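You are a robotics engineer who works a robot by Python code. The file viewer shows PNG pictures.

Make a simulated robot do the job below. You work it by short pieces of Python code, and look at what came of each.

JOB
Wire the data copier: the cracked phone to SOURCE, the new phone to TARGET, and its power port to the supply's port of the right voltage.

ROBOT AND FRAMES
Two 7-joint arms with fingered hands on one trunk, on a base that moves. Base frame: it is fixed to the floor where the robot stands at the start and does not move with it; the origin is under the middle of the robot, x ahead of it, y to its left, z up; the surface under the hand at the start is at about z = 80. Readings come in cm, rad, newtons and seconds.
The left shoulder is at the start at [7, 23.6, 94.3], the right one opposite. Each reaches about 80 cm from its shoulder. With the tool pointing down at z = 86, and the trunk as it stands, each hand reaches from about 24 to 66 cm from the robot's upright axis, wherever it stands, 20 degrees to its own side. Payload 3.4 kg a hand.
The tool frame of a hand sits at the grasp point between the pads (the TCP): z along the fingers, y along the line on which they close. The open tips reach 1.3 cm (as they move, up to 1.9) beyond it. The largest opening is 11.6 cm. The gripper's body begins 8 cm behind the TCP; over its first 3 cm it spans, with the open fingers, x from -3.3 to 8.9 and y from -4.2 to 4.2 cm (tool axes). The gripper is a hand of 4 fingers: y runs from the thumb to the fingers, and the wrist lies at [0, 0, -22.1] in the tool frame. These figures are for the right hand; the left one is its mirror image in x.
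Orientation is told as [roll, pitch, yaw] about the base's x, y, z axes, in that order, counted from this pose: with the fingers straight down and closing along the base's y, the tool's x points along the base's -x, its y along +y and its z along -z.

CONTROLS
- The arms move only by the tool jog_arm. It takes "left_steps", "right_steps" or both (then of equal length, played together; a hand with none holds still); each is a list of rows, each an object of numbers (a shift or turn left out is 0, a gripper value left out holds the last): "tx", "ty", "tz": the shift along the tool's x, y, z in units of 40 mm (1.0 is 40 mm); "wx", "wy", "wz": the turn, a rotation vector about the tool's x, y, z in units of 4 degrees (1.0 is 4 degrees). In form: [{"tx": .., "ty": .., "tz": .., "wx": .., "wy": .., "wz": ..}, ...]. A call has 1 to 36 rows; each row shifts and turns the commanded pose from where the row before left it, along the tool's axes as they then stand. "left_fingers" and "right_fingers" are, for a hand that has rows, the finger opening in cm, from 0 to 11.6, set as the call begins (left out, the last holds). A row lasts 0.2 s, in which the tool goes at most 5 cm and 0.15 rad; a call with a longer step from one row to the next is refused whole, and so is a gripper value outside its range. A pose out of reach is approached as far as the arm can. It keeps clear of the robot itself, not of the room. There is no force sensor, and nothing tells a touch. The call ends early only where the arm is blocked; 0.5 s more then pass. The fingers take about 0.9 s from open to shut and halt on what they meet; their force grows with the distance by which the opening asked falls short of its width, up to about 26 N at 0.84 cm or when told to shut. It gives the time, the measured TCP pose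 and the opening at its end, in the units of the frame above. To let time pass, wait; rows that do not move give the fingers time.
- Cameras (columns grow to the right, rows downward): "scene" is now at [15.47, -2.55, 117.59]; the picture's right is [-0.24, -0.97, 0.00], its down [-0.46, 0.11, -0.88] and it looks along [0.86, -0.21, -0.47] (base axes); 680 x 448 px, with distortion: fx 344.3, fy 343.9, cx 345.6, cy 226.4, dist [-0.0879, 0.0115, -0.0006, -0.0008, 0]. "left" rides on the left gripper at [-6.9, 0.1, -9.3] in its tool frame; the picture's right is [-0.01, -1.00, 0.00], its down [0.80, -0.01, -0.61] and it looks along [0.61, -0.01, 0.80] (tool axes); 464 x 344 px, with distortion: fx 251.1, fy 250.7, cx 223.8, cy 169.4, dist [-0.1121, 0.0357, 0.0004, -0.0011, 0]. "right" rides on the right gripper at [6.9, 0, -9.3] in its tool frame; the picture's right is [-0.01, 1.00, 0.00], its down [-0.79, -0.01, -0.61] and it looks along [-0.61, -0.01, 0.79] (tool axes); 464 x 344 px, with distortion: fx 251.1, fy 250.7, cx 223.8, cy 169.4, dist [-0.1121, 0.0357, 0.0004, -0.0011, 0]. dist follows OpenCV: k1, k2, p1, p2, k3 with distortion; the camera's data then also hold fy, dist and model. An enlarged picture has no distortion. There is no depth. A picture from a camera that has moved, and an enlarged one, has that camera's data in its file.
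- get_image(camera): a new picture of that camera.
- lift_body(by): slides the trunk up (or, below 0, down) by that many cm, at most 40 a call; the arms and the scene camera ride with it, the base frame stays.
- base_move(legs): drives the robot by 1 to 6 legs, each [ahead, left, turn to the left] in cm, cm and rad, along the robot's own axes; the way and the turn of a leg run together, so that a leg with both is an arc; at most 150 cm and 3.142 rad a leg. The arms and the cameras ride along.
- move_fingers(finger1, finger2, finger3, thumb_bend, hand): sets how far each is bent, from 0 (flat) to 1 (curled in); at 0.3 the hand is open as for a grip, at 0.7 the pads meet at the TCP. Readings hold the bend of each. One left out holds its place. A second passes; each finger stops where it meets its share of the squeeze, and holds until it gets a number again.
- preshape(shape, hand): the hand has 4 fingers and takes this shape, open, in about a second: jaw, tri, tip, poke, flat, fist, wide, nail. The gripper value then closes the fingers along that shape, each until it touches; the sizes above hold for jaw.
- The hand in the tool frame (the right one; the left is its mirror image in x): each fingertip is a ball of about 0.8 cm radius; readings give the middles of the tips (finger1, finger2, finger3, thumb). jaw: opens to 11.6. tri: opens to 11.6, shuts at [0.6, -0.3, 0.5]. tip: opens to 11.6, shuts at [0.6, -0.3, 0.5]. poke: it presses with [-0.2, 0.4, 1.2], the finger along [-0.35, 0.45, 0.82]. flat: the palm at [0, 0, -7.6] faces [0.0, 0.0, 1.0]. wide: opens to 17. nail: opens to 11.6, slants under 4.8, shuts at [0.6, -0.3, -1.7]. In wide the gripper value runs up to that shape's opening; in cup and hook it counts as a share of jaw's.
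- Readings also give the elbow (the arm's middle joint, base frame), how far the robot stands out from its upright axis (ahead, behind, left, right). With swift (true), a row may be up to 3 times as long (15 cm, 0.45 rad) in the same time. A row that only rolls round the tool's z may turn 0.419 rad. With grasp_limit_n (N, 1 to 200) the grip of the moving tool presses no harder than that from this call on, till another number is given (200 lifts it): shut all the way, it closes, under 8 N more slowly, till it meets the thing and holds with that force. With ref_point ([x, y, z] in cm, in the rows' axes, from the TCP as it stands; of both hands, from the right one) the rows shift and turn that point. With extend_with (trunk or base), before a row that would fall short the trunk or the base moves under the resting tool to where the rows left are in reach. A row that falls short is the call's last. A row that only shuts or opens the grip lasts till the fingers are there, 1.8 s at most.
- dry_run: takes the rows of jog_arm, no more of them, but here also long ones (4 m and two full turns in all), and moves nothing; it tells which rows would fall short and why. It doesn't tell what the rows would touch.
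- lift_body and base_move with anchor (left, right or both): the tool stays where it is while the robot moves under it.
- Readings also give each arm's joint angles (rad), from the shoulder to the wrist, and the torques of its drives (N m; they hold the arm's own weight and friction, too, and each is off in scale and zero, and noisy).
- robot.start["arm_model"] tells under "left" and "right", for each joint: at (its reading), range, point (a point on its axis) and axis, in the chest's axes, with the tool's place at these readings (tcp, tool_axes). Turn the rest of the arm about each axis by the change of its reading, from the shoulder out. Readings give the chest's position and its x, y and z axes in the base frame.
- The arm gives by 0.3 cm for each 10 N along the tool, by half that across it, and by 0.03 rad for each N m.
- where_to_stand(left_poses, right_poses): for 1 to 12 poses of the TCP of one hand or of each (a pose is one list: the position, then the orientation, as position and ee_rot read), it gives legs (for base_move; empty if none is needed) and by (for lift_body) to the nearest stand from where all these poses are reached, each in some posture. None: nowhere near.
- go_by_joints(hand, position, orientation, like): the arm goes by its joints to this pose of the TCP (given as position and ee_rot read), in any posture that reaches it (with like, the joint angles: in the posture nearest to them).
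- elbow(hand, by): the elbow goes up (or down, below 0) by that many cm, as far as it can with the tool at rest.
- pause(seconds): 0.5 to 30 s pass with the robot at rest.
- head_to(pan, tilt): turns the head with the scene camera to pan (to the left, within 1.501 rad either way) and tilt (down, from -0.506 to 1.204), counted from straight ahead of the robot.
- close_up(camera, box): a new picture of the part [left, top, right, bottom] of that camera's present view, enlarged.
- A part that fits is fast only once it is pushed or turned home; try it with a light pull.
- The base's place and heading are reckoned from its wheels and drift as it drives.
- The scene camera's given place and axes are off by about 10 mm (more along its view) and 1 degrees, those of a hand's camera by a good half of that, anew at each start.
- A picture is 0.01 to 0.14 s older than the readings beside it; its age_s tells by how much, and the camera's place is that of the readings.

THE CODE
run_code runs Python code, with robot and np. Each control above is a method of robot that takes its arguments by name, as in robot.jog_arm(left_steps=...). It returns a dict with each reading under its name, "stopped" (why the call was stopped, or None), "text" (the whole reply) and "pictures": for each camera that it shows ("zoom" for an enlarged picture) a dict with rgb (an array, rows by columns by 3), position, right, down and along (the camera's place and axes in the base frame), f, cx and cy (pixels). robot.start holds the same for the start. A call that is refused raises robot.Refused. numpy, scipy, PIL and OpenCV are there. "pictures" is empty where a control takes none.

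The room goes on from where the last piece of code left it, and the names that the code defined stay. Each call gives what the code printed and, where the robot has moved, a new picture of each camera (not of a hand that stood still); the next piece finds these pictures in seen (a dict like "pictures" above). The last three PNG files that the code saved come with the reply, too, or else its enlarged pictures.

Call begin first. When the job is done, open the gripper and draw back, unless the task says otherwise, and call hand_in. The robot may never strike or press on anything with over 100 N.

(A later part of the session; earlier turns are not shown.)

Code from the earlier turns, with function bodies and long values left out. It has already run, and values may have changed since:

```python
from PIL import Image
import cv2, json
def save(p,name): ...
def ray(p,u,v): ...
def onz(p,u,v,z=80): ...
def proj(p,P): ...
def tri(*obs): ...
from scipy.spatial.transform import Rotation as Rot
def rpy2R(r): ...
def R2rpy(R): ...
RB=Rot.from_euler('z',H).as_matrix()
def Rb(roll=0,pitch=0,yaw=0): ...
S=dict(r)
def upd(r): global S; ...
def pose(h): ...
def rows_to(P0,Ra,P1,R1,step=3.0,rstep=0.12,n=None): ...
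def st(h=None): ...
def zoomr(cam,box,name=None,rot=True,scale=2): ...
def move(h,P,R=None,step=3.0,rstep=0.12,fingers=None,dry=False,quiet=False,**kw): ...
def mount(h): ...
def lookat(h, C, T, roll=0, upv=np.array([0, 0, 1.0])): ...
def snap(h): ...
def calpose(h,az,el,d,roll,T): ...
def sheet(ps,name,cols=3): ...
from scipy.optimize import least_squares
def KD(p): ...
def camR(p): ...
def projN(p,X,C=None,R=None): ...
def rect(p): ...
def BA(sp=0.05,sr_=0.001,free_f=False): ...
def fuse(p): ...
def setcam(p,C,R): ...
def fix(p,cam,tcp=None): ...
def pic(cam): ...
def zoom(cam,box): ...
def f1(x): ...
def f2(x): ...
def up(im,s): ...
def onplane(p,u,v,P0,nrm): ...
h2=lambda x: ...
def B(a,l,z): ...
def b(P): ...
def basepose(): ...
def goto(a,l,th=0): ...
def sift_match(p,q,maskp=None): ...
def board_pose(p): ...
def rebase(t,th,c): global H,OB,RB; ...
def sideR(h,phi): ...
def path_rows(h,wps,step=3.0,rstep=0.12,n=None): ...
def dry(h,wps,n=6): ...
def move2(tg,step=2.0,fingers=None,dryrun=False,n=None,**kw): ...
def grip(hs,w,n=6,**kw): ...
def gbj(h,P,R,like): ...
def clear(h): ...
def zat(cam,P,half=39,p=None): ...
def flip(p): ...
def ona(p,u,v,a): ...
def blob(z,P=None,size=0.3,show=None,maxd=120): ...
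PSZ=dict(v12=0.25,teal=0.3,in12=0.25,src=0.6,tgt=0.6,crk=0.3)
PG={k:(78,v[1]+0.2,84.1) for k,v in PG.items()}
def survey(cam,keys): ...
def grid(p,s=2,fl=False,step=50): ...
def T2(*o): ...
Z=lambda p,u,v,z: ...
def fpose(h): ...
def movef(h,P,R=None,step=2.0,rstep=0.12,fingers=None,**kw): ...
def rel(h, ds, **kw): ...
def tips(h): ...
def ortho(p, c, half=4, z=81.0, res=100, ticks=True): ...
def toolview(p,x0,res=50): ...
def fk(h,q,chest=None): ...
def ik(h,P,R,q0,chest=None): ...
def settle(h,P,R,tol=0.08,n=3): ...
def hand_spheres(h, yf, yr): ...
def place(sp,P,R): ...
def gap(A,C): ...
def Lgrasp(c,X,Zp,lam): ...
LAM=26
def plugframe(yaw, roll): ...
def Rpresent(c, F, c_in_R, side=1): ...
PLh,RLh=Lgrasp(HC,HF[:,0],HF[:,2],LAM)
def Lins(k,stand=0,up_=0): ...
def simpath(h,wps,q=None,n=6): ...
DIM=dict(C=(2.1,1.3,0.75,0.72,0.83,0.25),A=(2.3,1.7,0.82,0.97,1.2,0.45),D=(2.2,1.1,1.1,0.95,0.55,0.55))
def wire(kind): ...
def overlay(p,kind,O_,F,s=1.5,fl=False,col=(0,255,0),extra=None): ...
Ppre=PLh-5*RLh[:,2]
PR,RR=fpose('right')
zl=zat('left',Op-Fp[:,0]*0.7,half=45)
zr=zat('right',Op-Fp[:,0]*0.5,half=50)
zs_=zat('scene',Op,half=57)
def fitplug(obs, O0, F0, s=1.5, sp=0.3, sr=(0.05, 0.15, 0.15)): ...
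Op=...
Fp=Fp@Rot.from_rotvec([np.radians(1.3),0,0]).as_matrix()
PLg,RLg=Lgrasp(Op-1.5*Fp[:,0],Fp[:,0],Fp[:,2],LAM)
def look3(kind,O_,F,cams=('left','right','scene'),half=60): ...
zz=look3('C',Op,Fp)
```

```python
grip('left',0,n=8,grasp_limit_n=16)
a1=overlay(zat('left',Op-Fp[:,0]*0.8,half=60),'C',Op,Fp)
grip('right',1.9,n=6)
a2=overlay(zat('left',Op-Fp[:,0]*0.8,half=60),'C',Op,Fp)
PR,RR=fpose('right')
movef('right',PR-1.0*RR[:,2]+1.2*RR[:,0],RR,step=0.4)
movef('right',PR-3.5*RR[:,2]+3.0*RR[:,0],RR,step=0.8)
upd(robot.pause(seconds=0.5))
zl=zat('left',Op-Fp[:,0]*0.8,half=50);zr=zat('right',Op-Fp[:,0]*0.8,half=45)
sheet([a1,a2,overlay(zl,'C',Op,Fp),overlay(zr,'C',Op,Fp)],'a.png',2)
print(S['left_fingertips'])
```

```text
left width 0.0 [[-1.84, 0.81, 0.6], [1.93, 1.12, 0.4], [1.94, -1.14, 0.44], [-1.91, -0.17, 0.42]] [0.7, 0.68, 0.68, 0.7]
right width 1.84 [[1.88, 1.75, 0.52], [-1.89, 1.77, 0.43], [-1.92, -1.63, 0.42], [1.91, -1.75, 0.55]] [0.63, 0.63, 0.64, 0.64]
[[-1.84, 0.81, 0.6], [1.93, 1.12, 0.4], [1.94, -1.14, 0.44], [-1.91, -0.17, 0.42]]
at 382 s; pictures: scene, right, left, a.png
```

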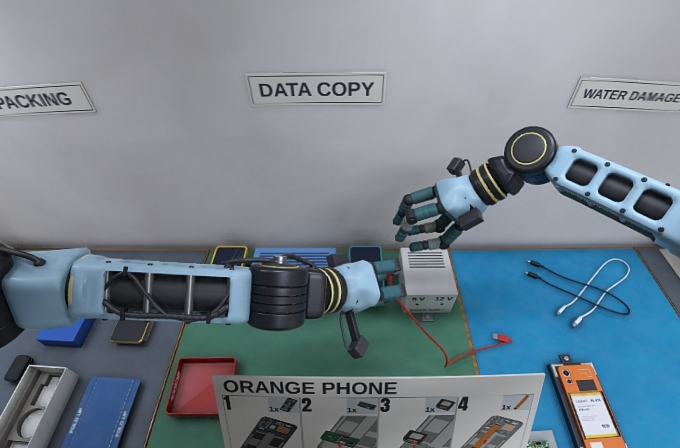

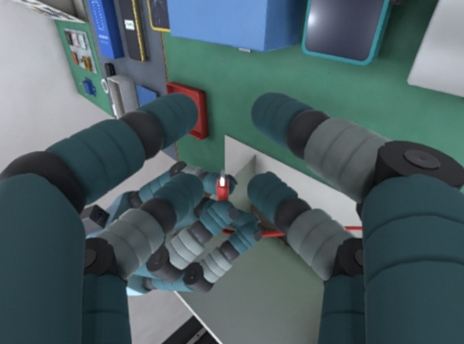

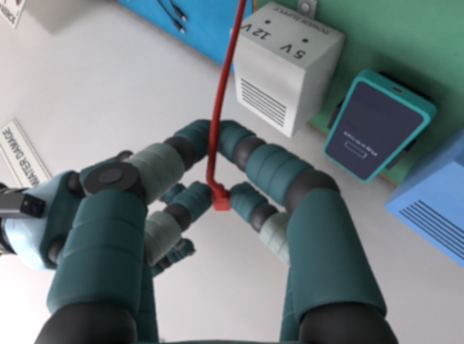

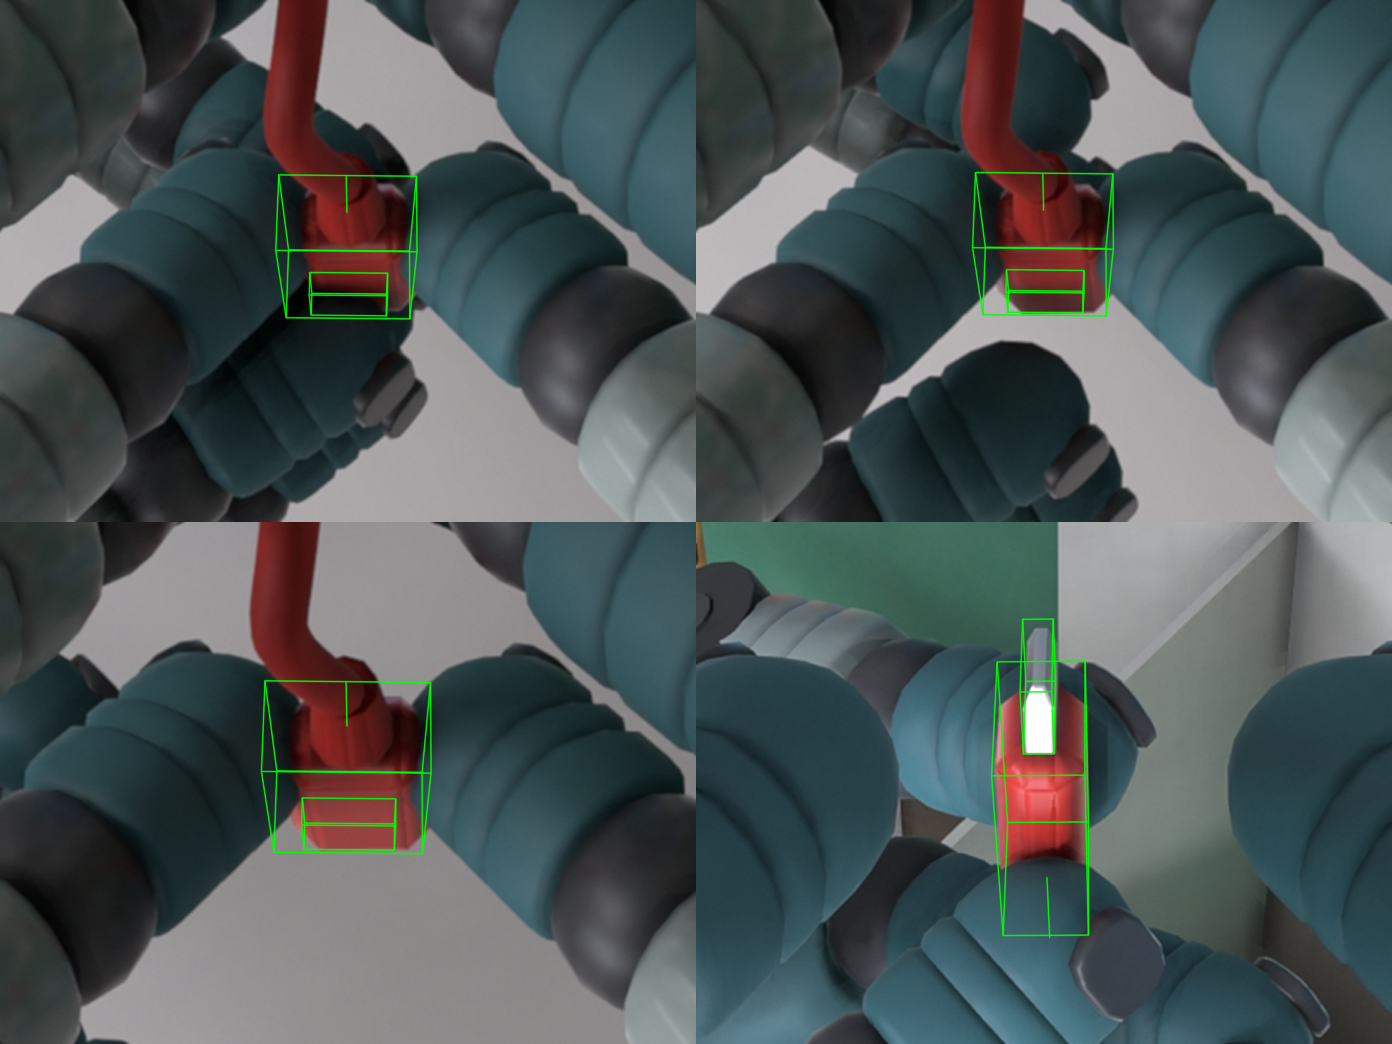

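```python
DIM['C']=(2.1,1.25,0.73,0.70,0.83,0.25)
Op=Op+0.05*Fp[:,1]
PL,RL=fpose('left')
INH=(RL.T@(Op-PL),RL.T@Fp);print(INH)
def hand_for(O_,F,inh=None):
    o,f=INH if inh is None else inh
    R=F@f.T;return O_-R@o,R
def plug_now(h,inh=None,tcp=None):
    o,f=INH if inh is None else inh
    P,R=fpose(h) if tcp is None else tcp
    return P+R@o,R@f
def at_port(k,stand,up_=0,dl=0): return hand_for(B(PG[k][0]-stand,PG[k][1]+dl,PG[k][2]+up_),RB)
move('right',B(76,58,112),Rb(-20,0,-150),fingers=11.6)
ims=[]
wL=[hand_for(B(74,88,100),plugframe(0,20)),hand_for(B(74.5,102,96),plugframe(0,0)),at_port('crk',3,6),at_port('crk',3,0)]
dry('left',wL)
for P,R in wL:
    move('left',P,R,step=1.5,rstep=0.08);ims.append(zoom('scene',[150,170,550,420])['rgb']);print(clear('left'))
sheet(ims,'a.png',2)
st()
```

```text
(array([ 3.269, -0.06 ,  1.175]), array([[ 0.899,  0.001,  0.438],
       [-0.001, -1.   ,  0.003],
       [ 0.438, -0.004, -0.899]]))
left every row is in reach
11.2
11.0
14.7
14.3
left bench [ 71.506 110.504  83.62 ] rpy [  0.401  26.184 179.946] w 0.0 q [ 1.333  1.028 -2.149  1.819  0.567 -0.686 -0.15 ] elbow [ 46.6  127.97 124.26]
right bench [ 76.058  58.203 112.19 ] rpy [ -19.595   -0.115 -150.307] w 11.56 q [ 1.66   0.843 -1.593  1.339  1.96  -1.63   1.567] elbow [ 51.569  39.751 131.48 ]
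base [24.258 82.028] -0.004 chest z 129.61 t 394.0
at 394 s; pictures: scene, right, left, a.png
```

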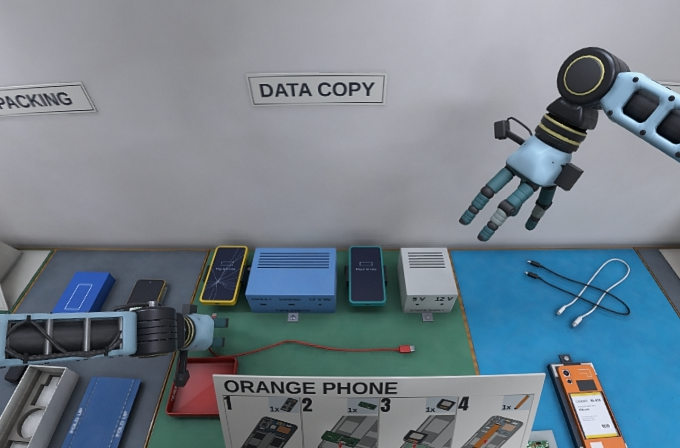

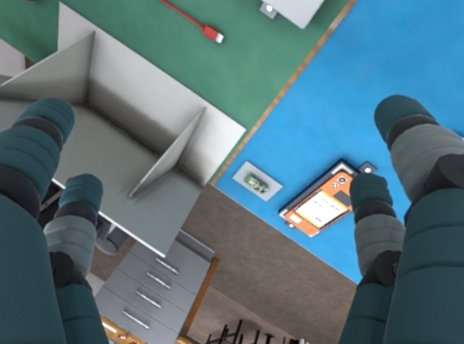

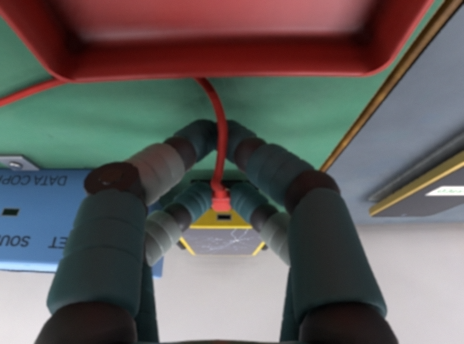

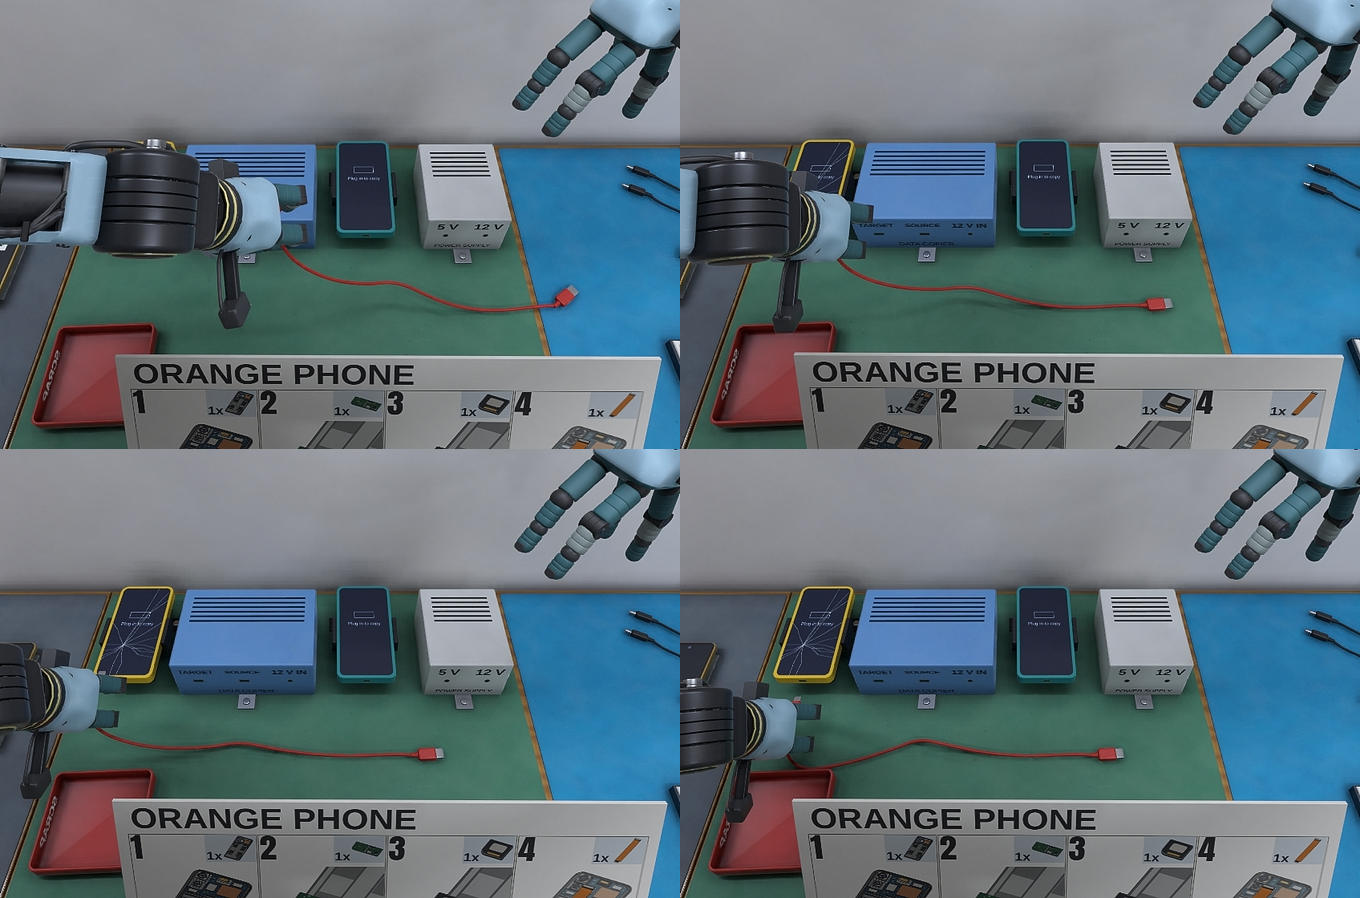

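```python
def hand_ok(h,P,R,yf,other=None):
    sp=place(hand_spheres(h,yf,yf),P,R);X=np.array([b(x) for x in sp[:,:3]]);r=sp[:,3]
    def boxd(lo,hi): return (np.linalg.norm(np.maximum(0,np.maximum(np.array(lo)-X,X-np.array(hi))),axis=1)-r).min()
    d=dict(table=(X[:,2]-r).min()-80.2,copier=boxd((78,85,80),(96,104,88.2)),supply=boxd((78,58.5,80),(96,70,88.2)),teal=boxd((78,73.5,80),(96,82,85.2)),crk=boxd((78,106.5,80),(96,115,85.2)),tray=boxd((55.5,104,80),(67.6,117,82.7)),fix=boxd((46,31,80),(66,41.5,83.5)))
    # board: slab leaning 30 deg + ribs
    t=np.clip(((X[:,0]-39.4)*0.5+(X[:,2]-80.6)*0.866),0,29.8);Q=np.c_[39.4+0.5*t,np.clip(X[:,1],56.8,98.8),80.6+0.866*t]
    d['board']=(np.linalg.norm(X-Q,axis=1)-r).min()
    t=np.clip(((X[:,0]-60)*-0.46+(X[:,2]-80.4)*0.888),0,21)
    d['rib']=min((np.linalg.norm(X-np.c_[60-0.46*t,np.full(len(t),lr),80.4+0.888*t],axis=1)-r).min() for lr in (65,91))
    if other is not None: d['other']=gap(sp,other)[0]
    return {k:round(float(v),1) for k,v in d.items() if v<6}
Tg=B(76,110.8,84)
Lsp=place(hand_spheres('left',1.15,0.6),*pose('left'))
for C in [B(70,84,92),B(70,86,90),B(72,86,96)]:
    P,R=lookat('right',C,Tg);print(b(P),hand_ok('right',P,R,3.3,Lsp))
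P,R=lookat('right',B(70,85,91),Tg)
wR=[(B(74,60,108),Rb(0,0,-60)),(B(74,66,104),Rb(0,0,30)),(P+RB@[0,-8,8],R),(P,R)]
simpath('right',wR);dry('right',wR)
```

```text
[72.029 93.1   88.946] {'copier': 1.6}
[72.219 95.208 87.439] {'table': 4.9, 'copier': 0.7}
[73.379 94.599 91.48 ] {'copier': 1.7}
right [ 74.  60. 108.] q [ 1.64  0.85 -1.64  1.68  1.61 -1.55  0.3 ] err 0.0 board 19.8 elbow [ 51.  40. 131.]
right [ 74.  66. 104.] q [ 1.57  0.69 -1.67  1.64  1.56 -1.47 -1.15] err 0.0 board 19.7 elbow [ 54.  43. 129.]
right [72.1 86.2 96.2] q [ 1.22  0.53 -1.63  1.64  1.44 -0.71 -1.88] err 0.0 board 13.1 elbow [ 55.  47. 121.]
right [72.1 94.2 88.2] q [ 1.08  0.19 -1.68  1.25  1.38 -0.6  -1.91] err 0.0 board 8.6 elbow [ 55.  56. 117.]
right every row is in reach
at 394 s; pictures: scene
```

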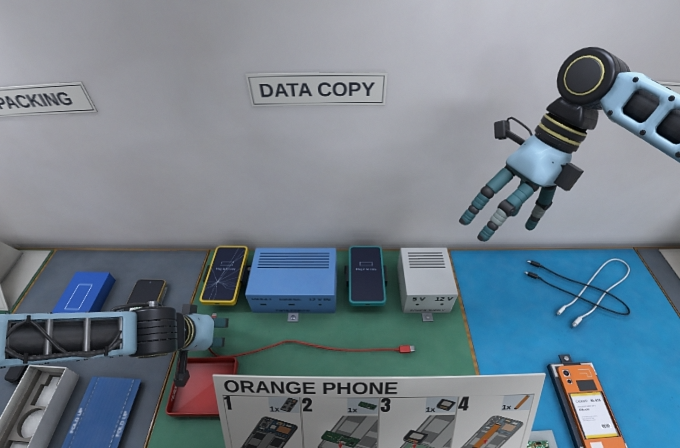

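```python
P,R=lookat('right',B(72,84,95),Tg);print(hand_ok('right',P,R,2.8,Lsp))
wR=[(B(74,60,108),Rb(0,0,-60)),(B(74,66,104),Rb(0,0,30)),(P+RB@[0,-8,7],R),(P,R)]
for P_,R_ in wR:
    move('right',P_,R_,step=2,fingers=4);print(clear('right'))
upd(robot.pause(seconds=0.5))
Op,Fp=plug_now('left')
print(b(Op))
zr=zat('right',Op+Fp[:,0]*0.6,half=39);zl=zat('left',Op,half=45);zs_=zat('scene',Op,half=57)
port=B(*PG['crk'])
sheet([overlay(zr,'C',Op,Fp,s=2,fl=False,extra=[port]),overlay(zl,'C',Op,Fp,s=2,extra=[port])],'a.png',2)
Image.fromarray(up(zr['rgb'],2)).save('b.png')
st()
```

```text
{'copier': 1.8}
20.8
19.9
15.7
11.8
[ 74.981 110.654  84.093]
left bench [ 71.468 110.642  83.69 ] rpy [  0.401  26.07  179.946] w 0.0 q [ 1.326  1.021 -2.149  1.81   0.562 -0.682 -0.147] elbow [ 46.696 127.806 124.34 ]
right bench [73.203 93.129 91.29 ] rpy [ -0.286 -30.94   82.142] w 3.9 q [ 1.166  0.171 -1.641  1.244  1.436 -0.806 -1.981] elbow [ 56.217  56.615 118.83 ]
base [24.258 82.028] -0.004 chest z 129.73 t 406.4
at 406 s; pictures: scene, right, a.png, b.png
```

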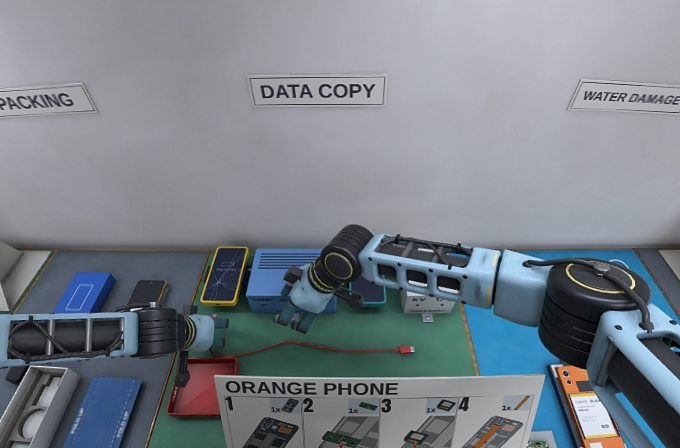

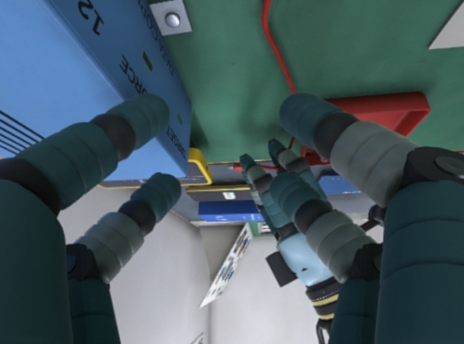

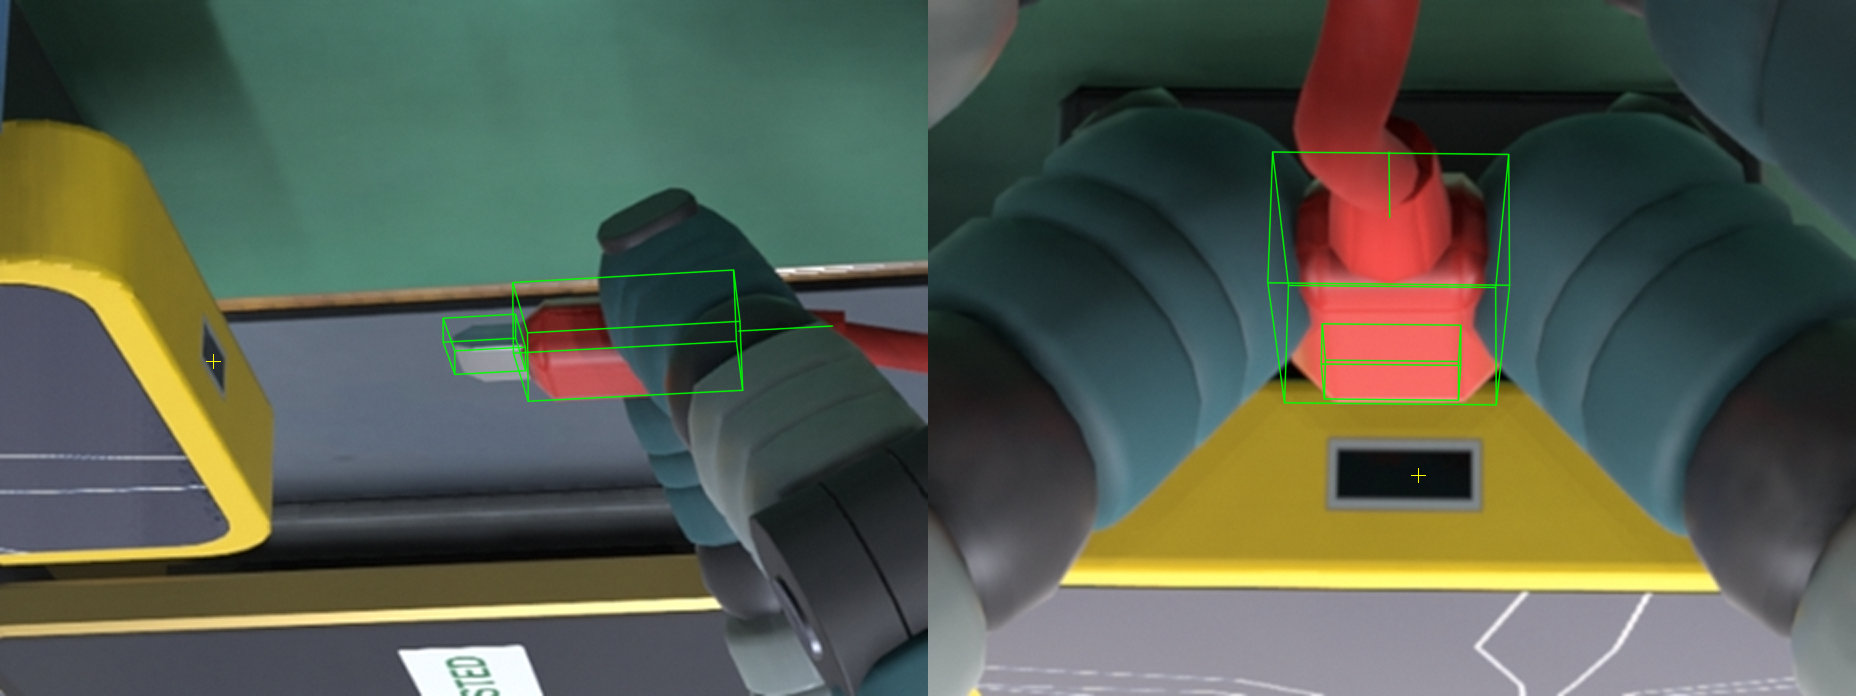

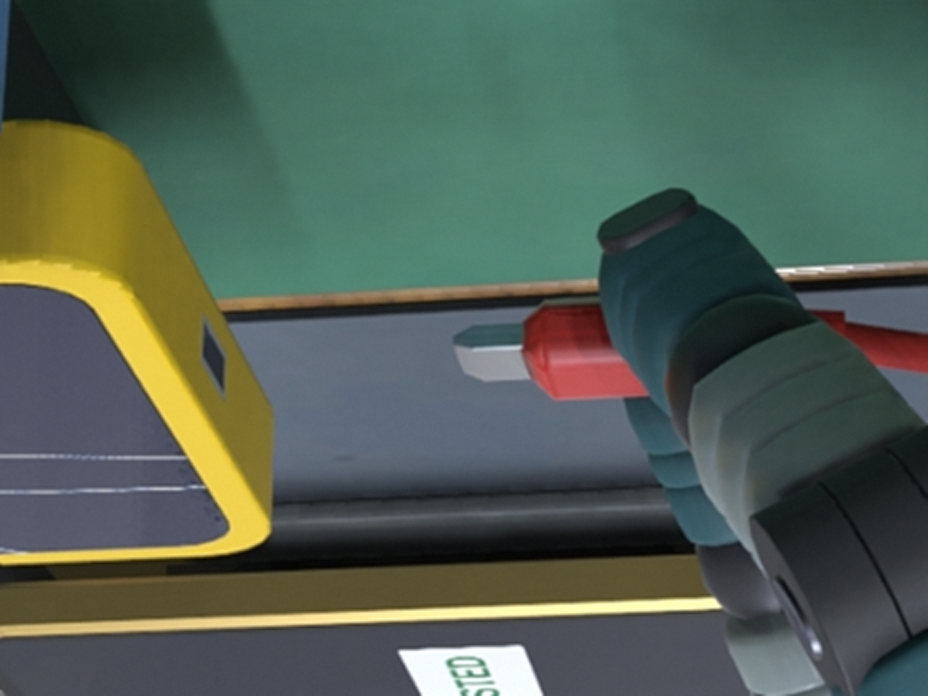

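```python
def anchor(p,k,uv=None):
    P=B(*PG[k])
    if uv is None:
        uv=blob(p,P,PSZ[k]*abs((P-p['position'])@RB[:,0])/np.linalg.norm(P-p['position']),maxd=40)
        if uv is None: print('no port found');return p
    o,d=ray(p,*uv);v=P-o;sh=v-d*(v@d)
    q=dict(p);q['position']=o+sh;print(p['cam'],'anchor shift',RB.T@sh);q['shift']=sh
    return q
za=anchor(zr,'crk',(h2(213.5),h2(358)));la=anchor(zl,'crk')
O1,F1=fitplug([(za,(0.7,0,0),459,353),(za,(0,0,0),527,351),(za,(-3.0,0,0),843,331),(la,(-0.05,0,0.365),1393-928,400),(la,(-2.1,0,0),1390-928,228)],Op,Fp,s=2,sr=(0.01,0.1,0.1))
print('plug front centre',b(O1),'port',PG['crk'],'rpy',Rot.from_matrix(RB.T@F1).as_euler('xyz',degrees=True))
PLc,RLc=zl['tcp'];PLc=PLc+la['shift']
INH=(RLc.T@(O1-PLc),RLc.T@F1);print(INH)
def look(k,kind,h='left',side='right',half=39):
    upd(robot.pause(seconds=0.5))
    O_,F=plug_now(h);port=B(*PG[k])
    zs1=zat(side,(O_+port)/2-RB[:,0]*0.5,half=half);zh=zat(h,O_,half=45)
    print('model: front-port',b(O_)-PG[k],'rpy',Rot.from_matrix(RB.T@F).as_euler('xyz',degrees=True))
    sheet([overlay(zs1,kind,O_,F,s=2,extra=[port]),overlay(zh,kind,O_,F,s=2,extra=[port])],'a.png',2)
    Image.fromarray(up(zs1['rgb'],2)).save('b.png')
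    return zs1,zh,O_,F
P,R=at_port('crk',1.6);movef('left',P,R,step=0.4);settle('left',P,R,n=2)
P,R=at_port('crk',0.95);movef('left',P,R,step=0.2);settle('left',P,R,n=2,tol=0.06)
zr,zl,Op,Fp=look('crk','C')
```

```text
right anchor shift [0.007 0.012 0.032]
left anchor shift [0.003 0.108 0.009]
fit shift [-0.071  0.134  0.056] turn [0.008 0.383 0.769] res cm [-0.01 -0.    0.03 -0.02 -0.02  0.02  0.01  0.03 -0.01 -0.02]
plug front centre [ 74.91  110.789  84.149] port (78.06, 110.83, 84.05) rpy [-0.081  0.283  0.622]
(array([ 3.223, -0.085,  1.1  ]), array([[ 0.896, -0.011,  0.444],
       [-0.014, -1.   ,  0.004],
       [ 0.444, -0.01 , -0.896]]))
left err [-0.008  0.036 -0.055] [ 0.379 -0.054 -0.437]
left err [0.089 0.11  0.11 ] [ 0.095  0.149 -0.341]
model: front-port [-0.854  0.094  0.117] rpy [ 0.095  0.144 -0.332]
at 415 s; pictures: scene, left, a.png, b.png
```

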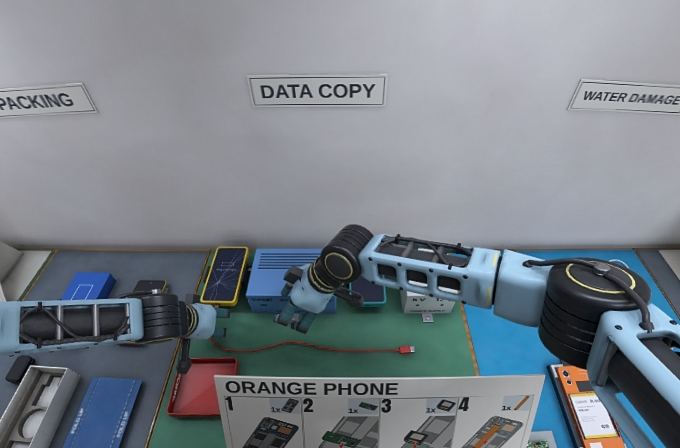

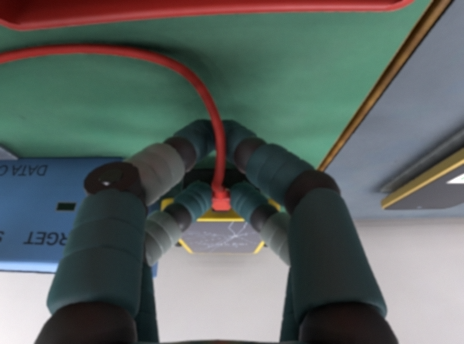

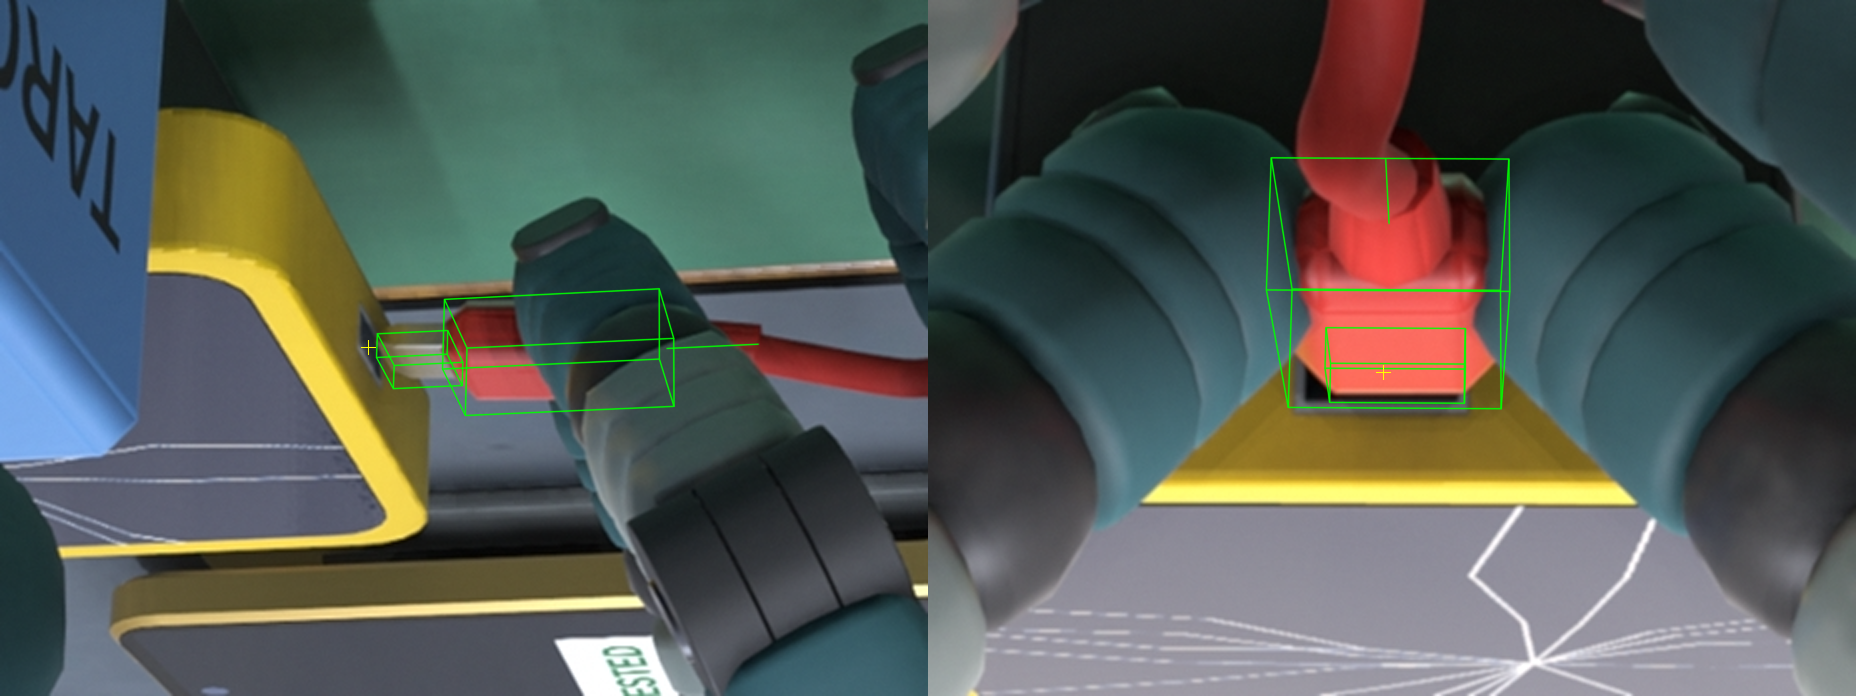

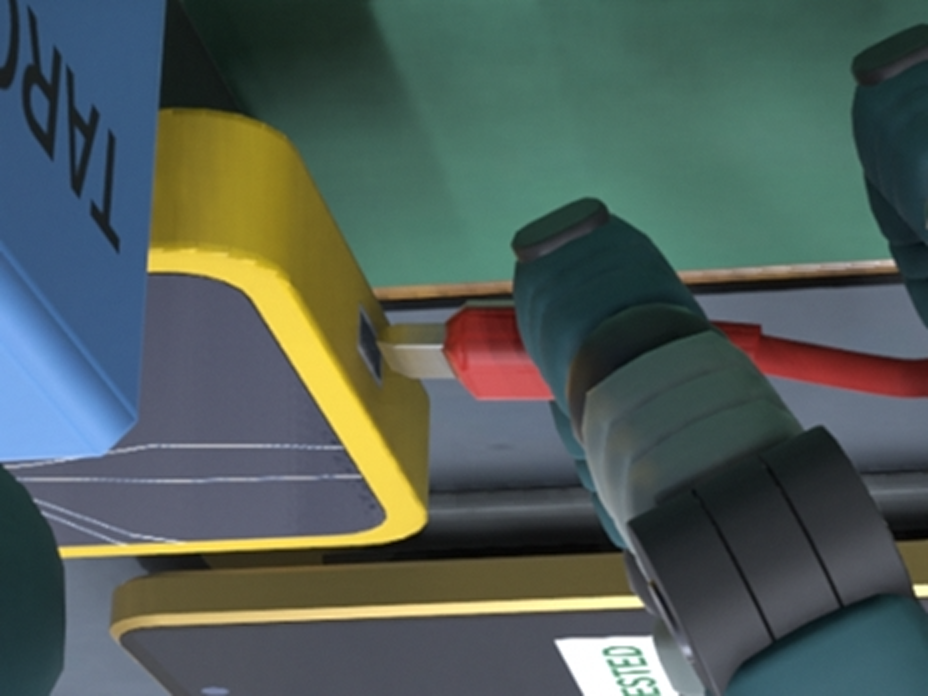

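```python
rel('left',[(0.0,-0.05,-0.01)]+[(0.1,0,0)]*5)
zr,zl,Op,Fp=look('crk','C')
print(S['left_joint torques'])
```

```text
model: front-port [-0.608  0.066 -0.018] rpy [ 0.162  0.166 -0.383]
[8.31, 1.54, 7.35, -1.71, -0.99, 0.21, -0.07]
at 417 s; pictures: scene, a.png, b.png
```

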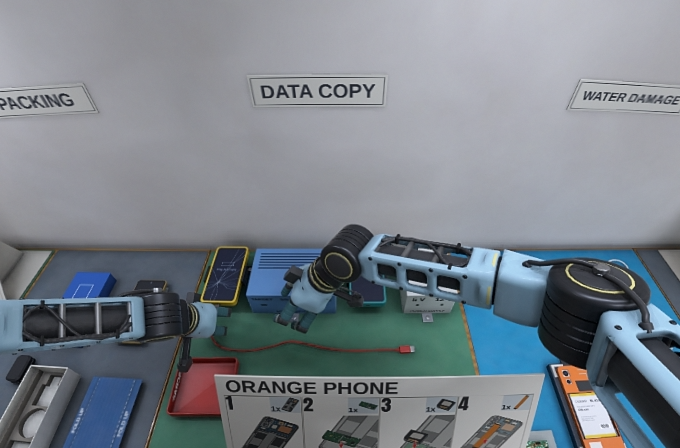

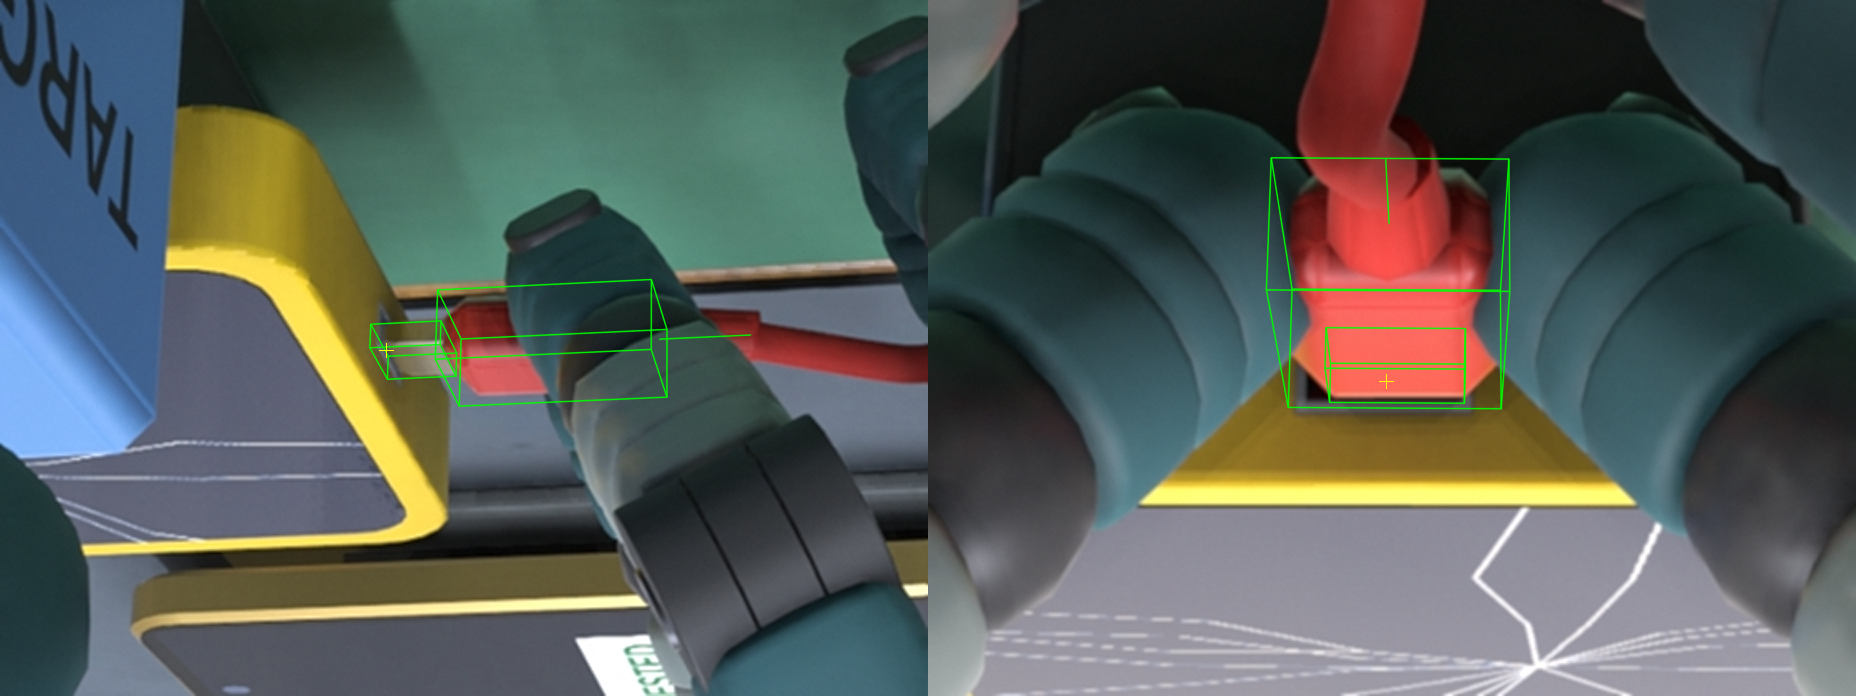

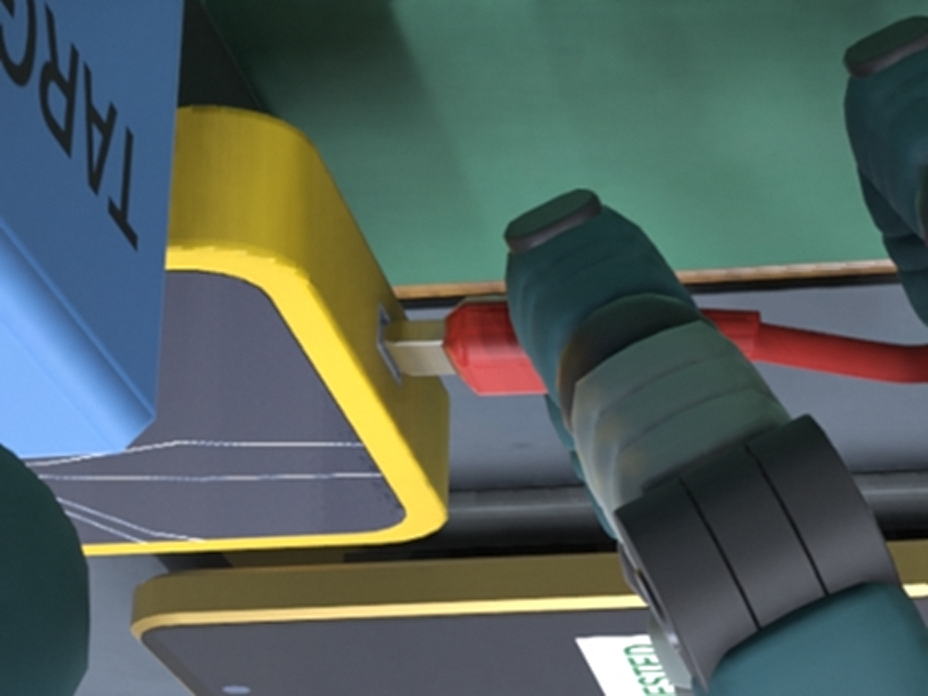

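```python
def jac(h):
    q=np.array(S[h+'_joint angles']);P,R,_=fk(h,q);J=[]
    for i in range(7):
        dq=q.copy();dq[i]+=1e-4;P2,R2,_=fk(h,dq);J.append((P2-P)/1e-4/100)
    return np.array(J)
def torq(h,n=3):
    t=[]
    for i in range(n): upd(robot.pause(seconds=0.5));t.append(S[h+'_joint torques'])
    return np.mean(t,0)
def force(h,t0,n=2):
    t=torq(h,n);w=np.array([1,1,1,1.5,3,3,3.])
    F=np.linalg.lstsq(jac(h)*w[:,None],(t-t0)*w,rcond=None)[0]
    print('push N',(RB.T@F).round(1),'dtau',(t-t0).round(2));return RB.T@F
t0=torq('left');print(t0)
rel('left',[(0.0,-0.07,0)]+[(0.1,0,0)]*3)
force('left',t0)
zr,zl,Op,Fp=look('crk','C')
```

```text
[ 8.377  1.063  7.76  -1.677 -1.013  0.217 -0.093]
push N [ 3.  -0.3  0.5] dtau [ 1.52 -0.42  1.34 -0.53 -0.46  0.13 -0.02]
model: front-port [-0.41  -0.006  0.043] rpy [ 0.116  0.228 -0.335]
at 421 s; pictures: scene, a.png, b.png
```

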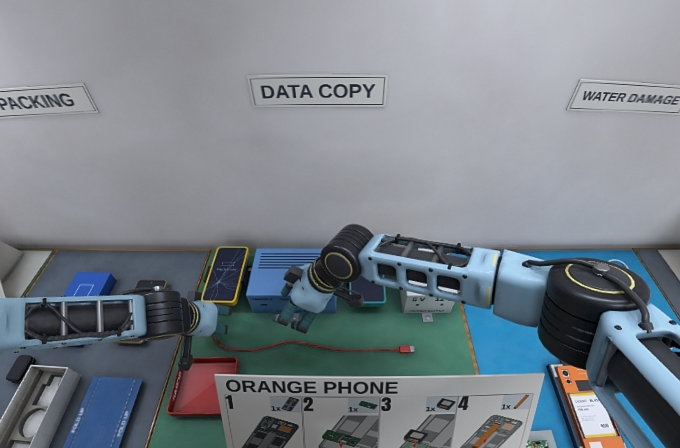

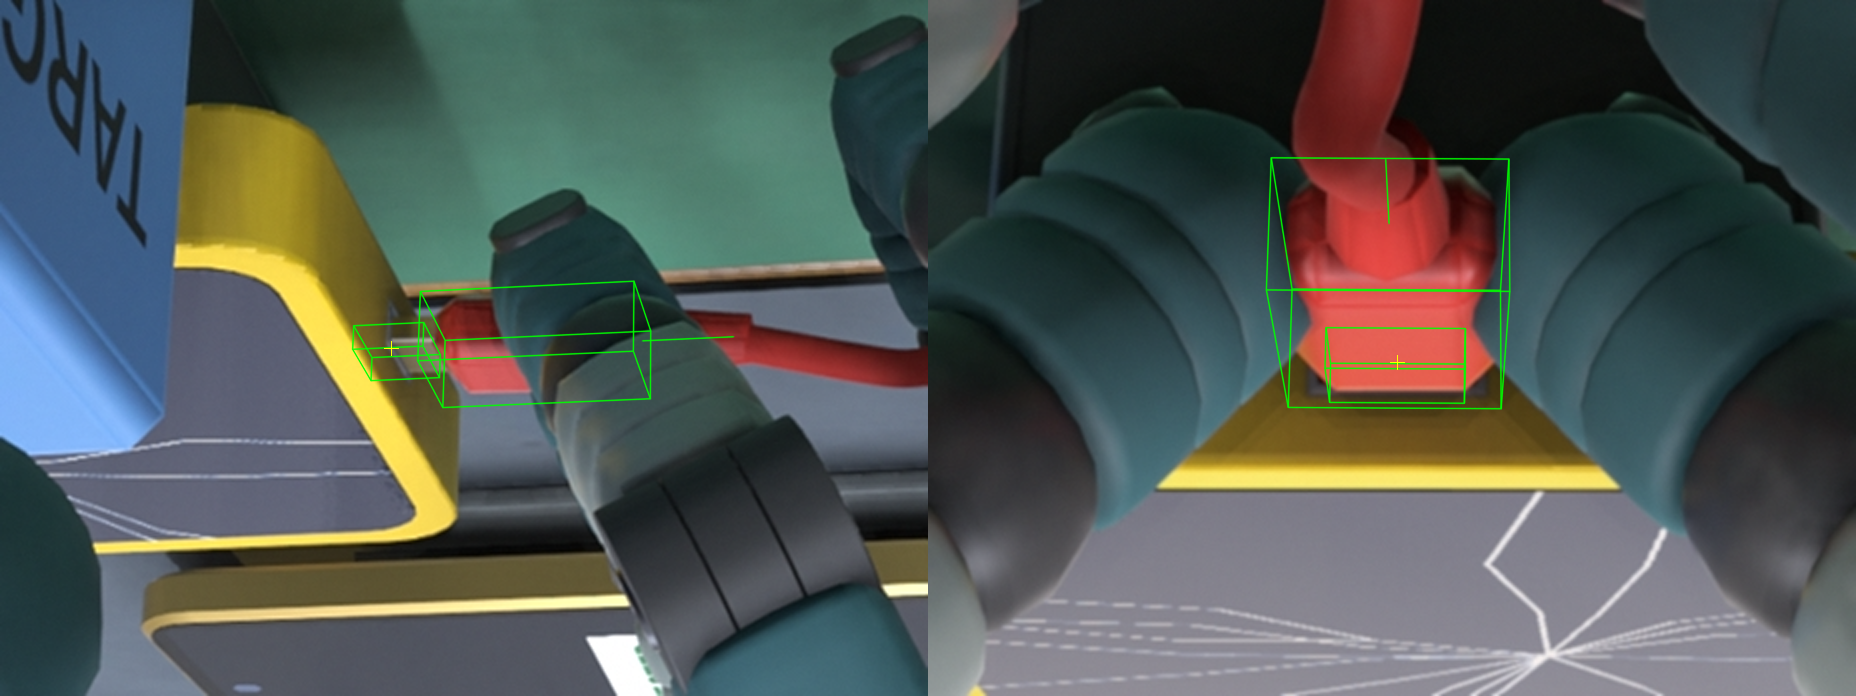

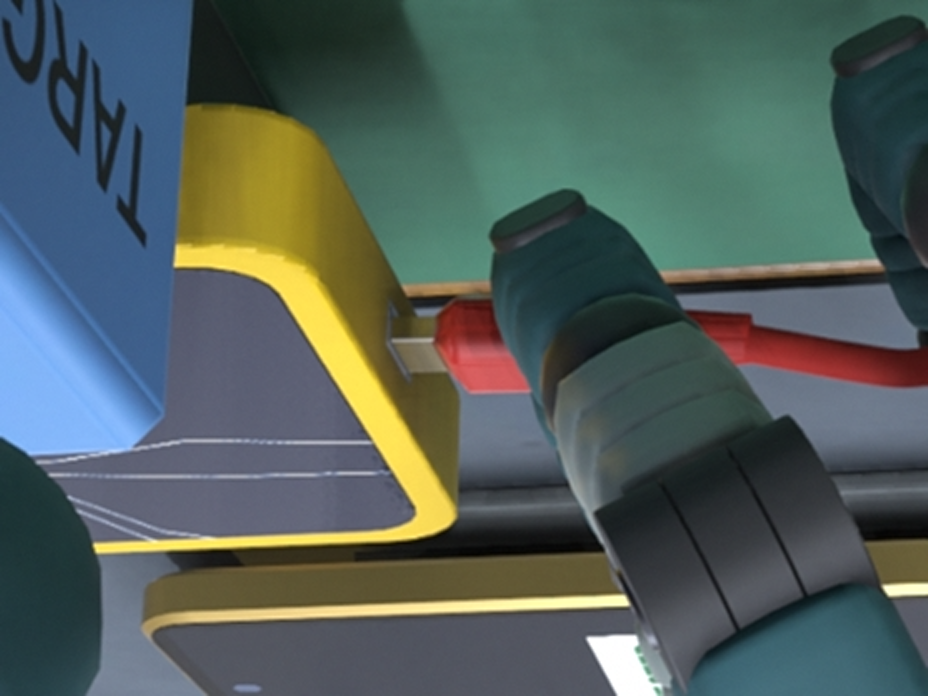

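```python
grip('left',0,n=4,grasp_limit_n=200)
rel('left',[(0.1,0,-0.01)]*4)
force('left',t0)
zr,zl,Op,Fp=look('crk','C')
```

```text
left width 0.0 [[-1.84, 0.81, 0.6], [1.93, 1.12, 0.4], [1.94, -1.14, 0.44], [-1.95, -0.14, 0.46]] [0.7, 0.68, 0.68, 0.7]
push N [2.6 0.2 1.2] dtau [ 1.61  0.19  1.26 -0.64 -0.45  0.13  0.05]
model: front-port [ 0.073 -0.052 -0.006] rpy [ 0.185  0.241 -0.335]
at 425 s; pictures: scene, left, a.png, b.png
```

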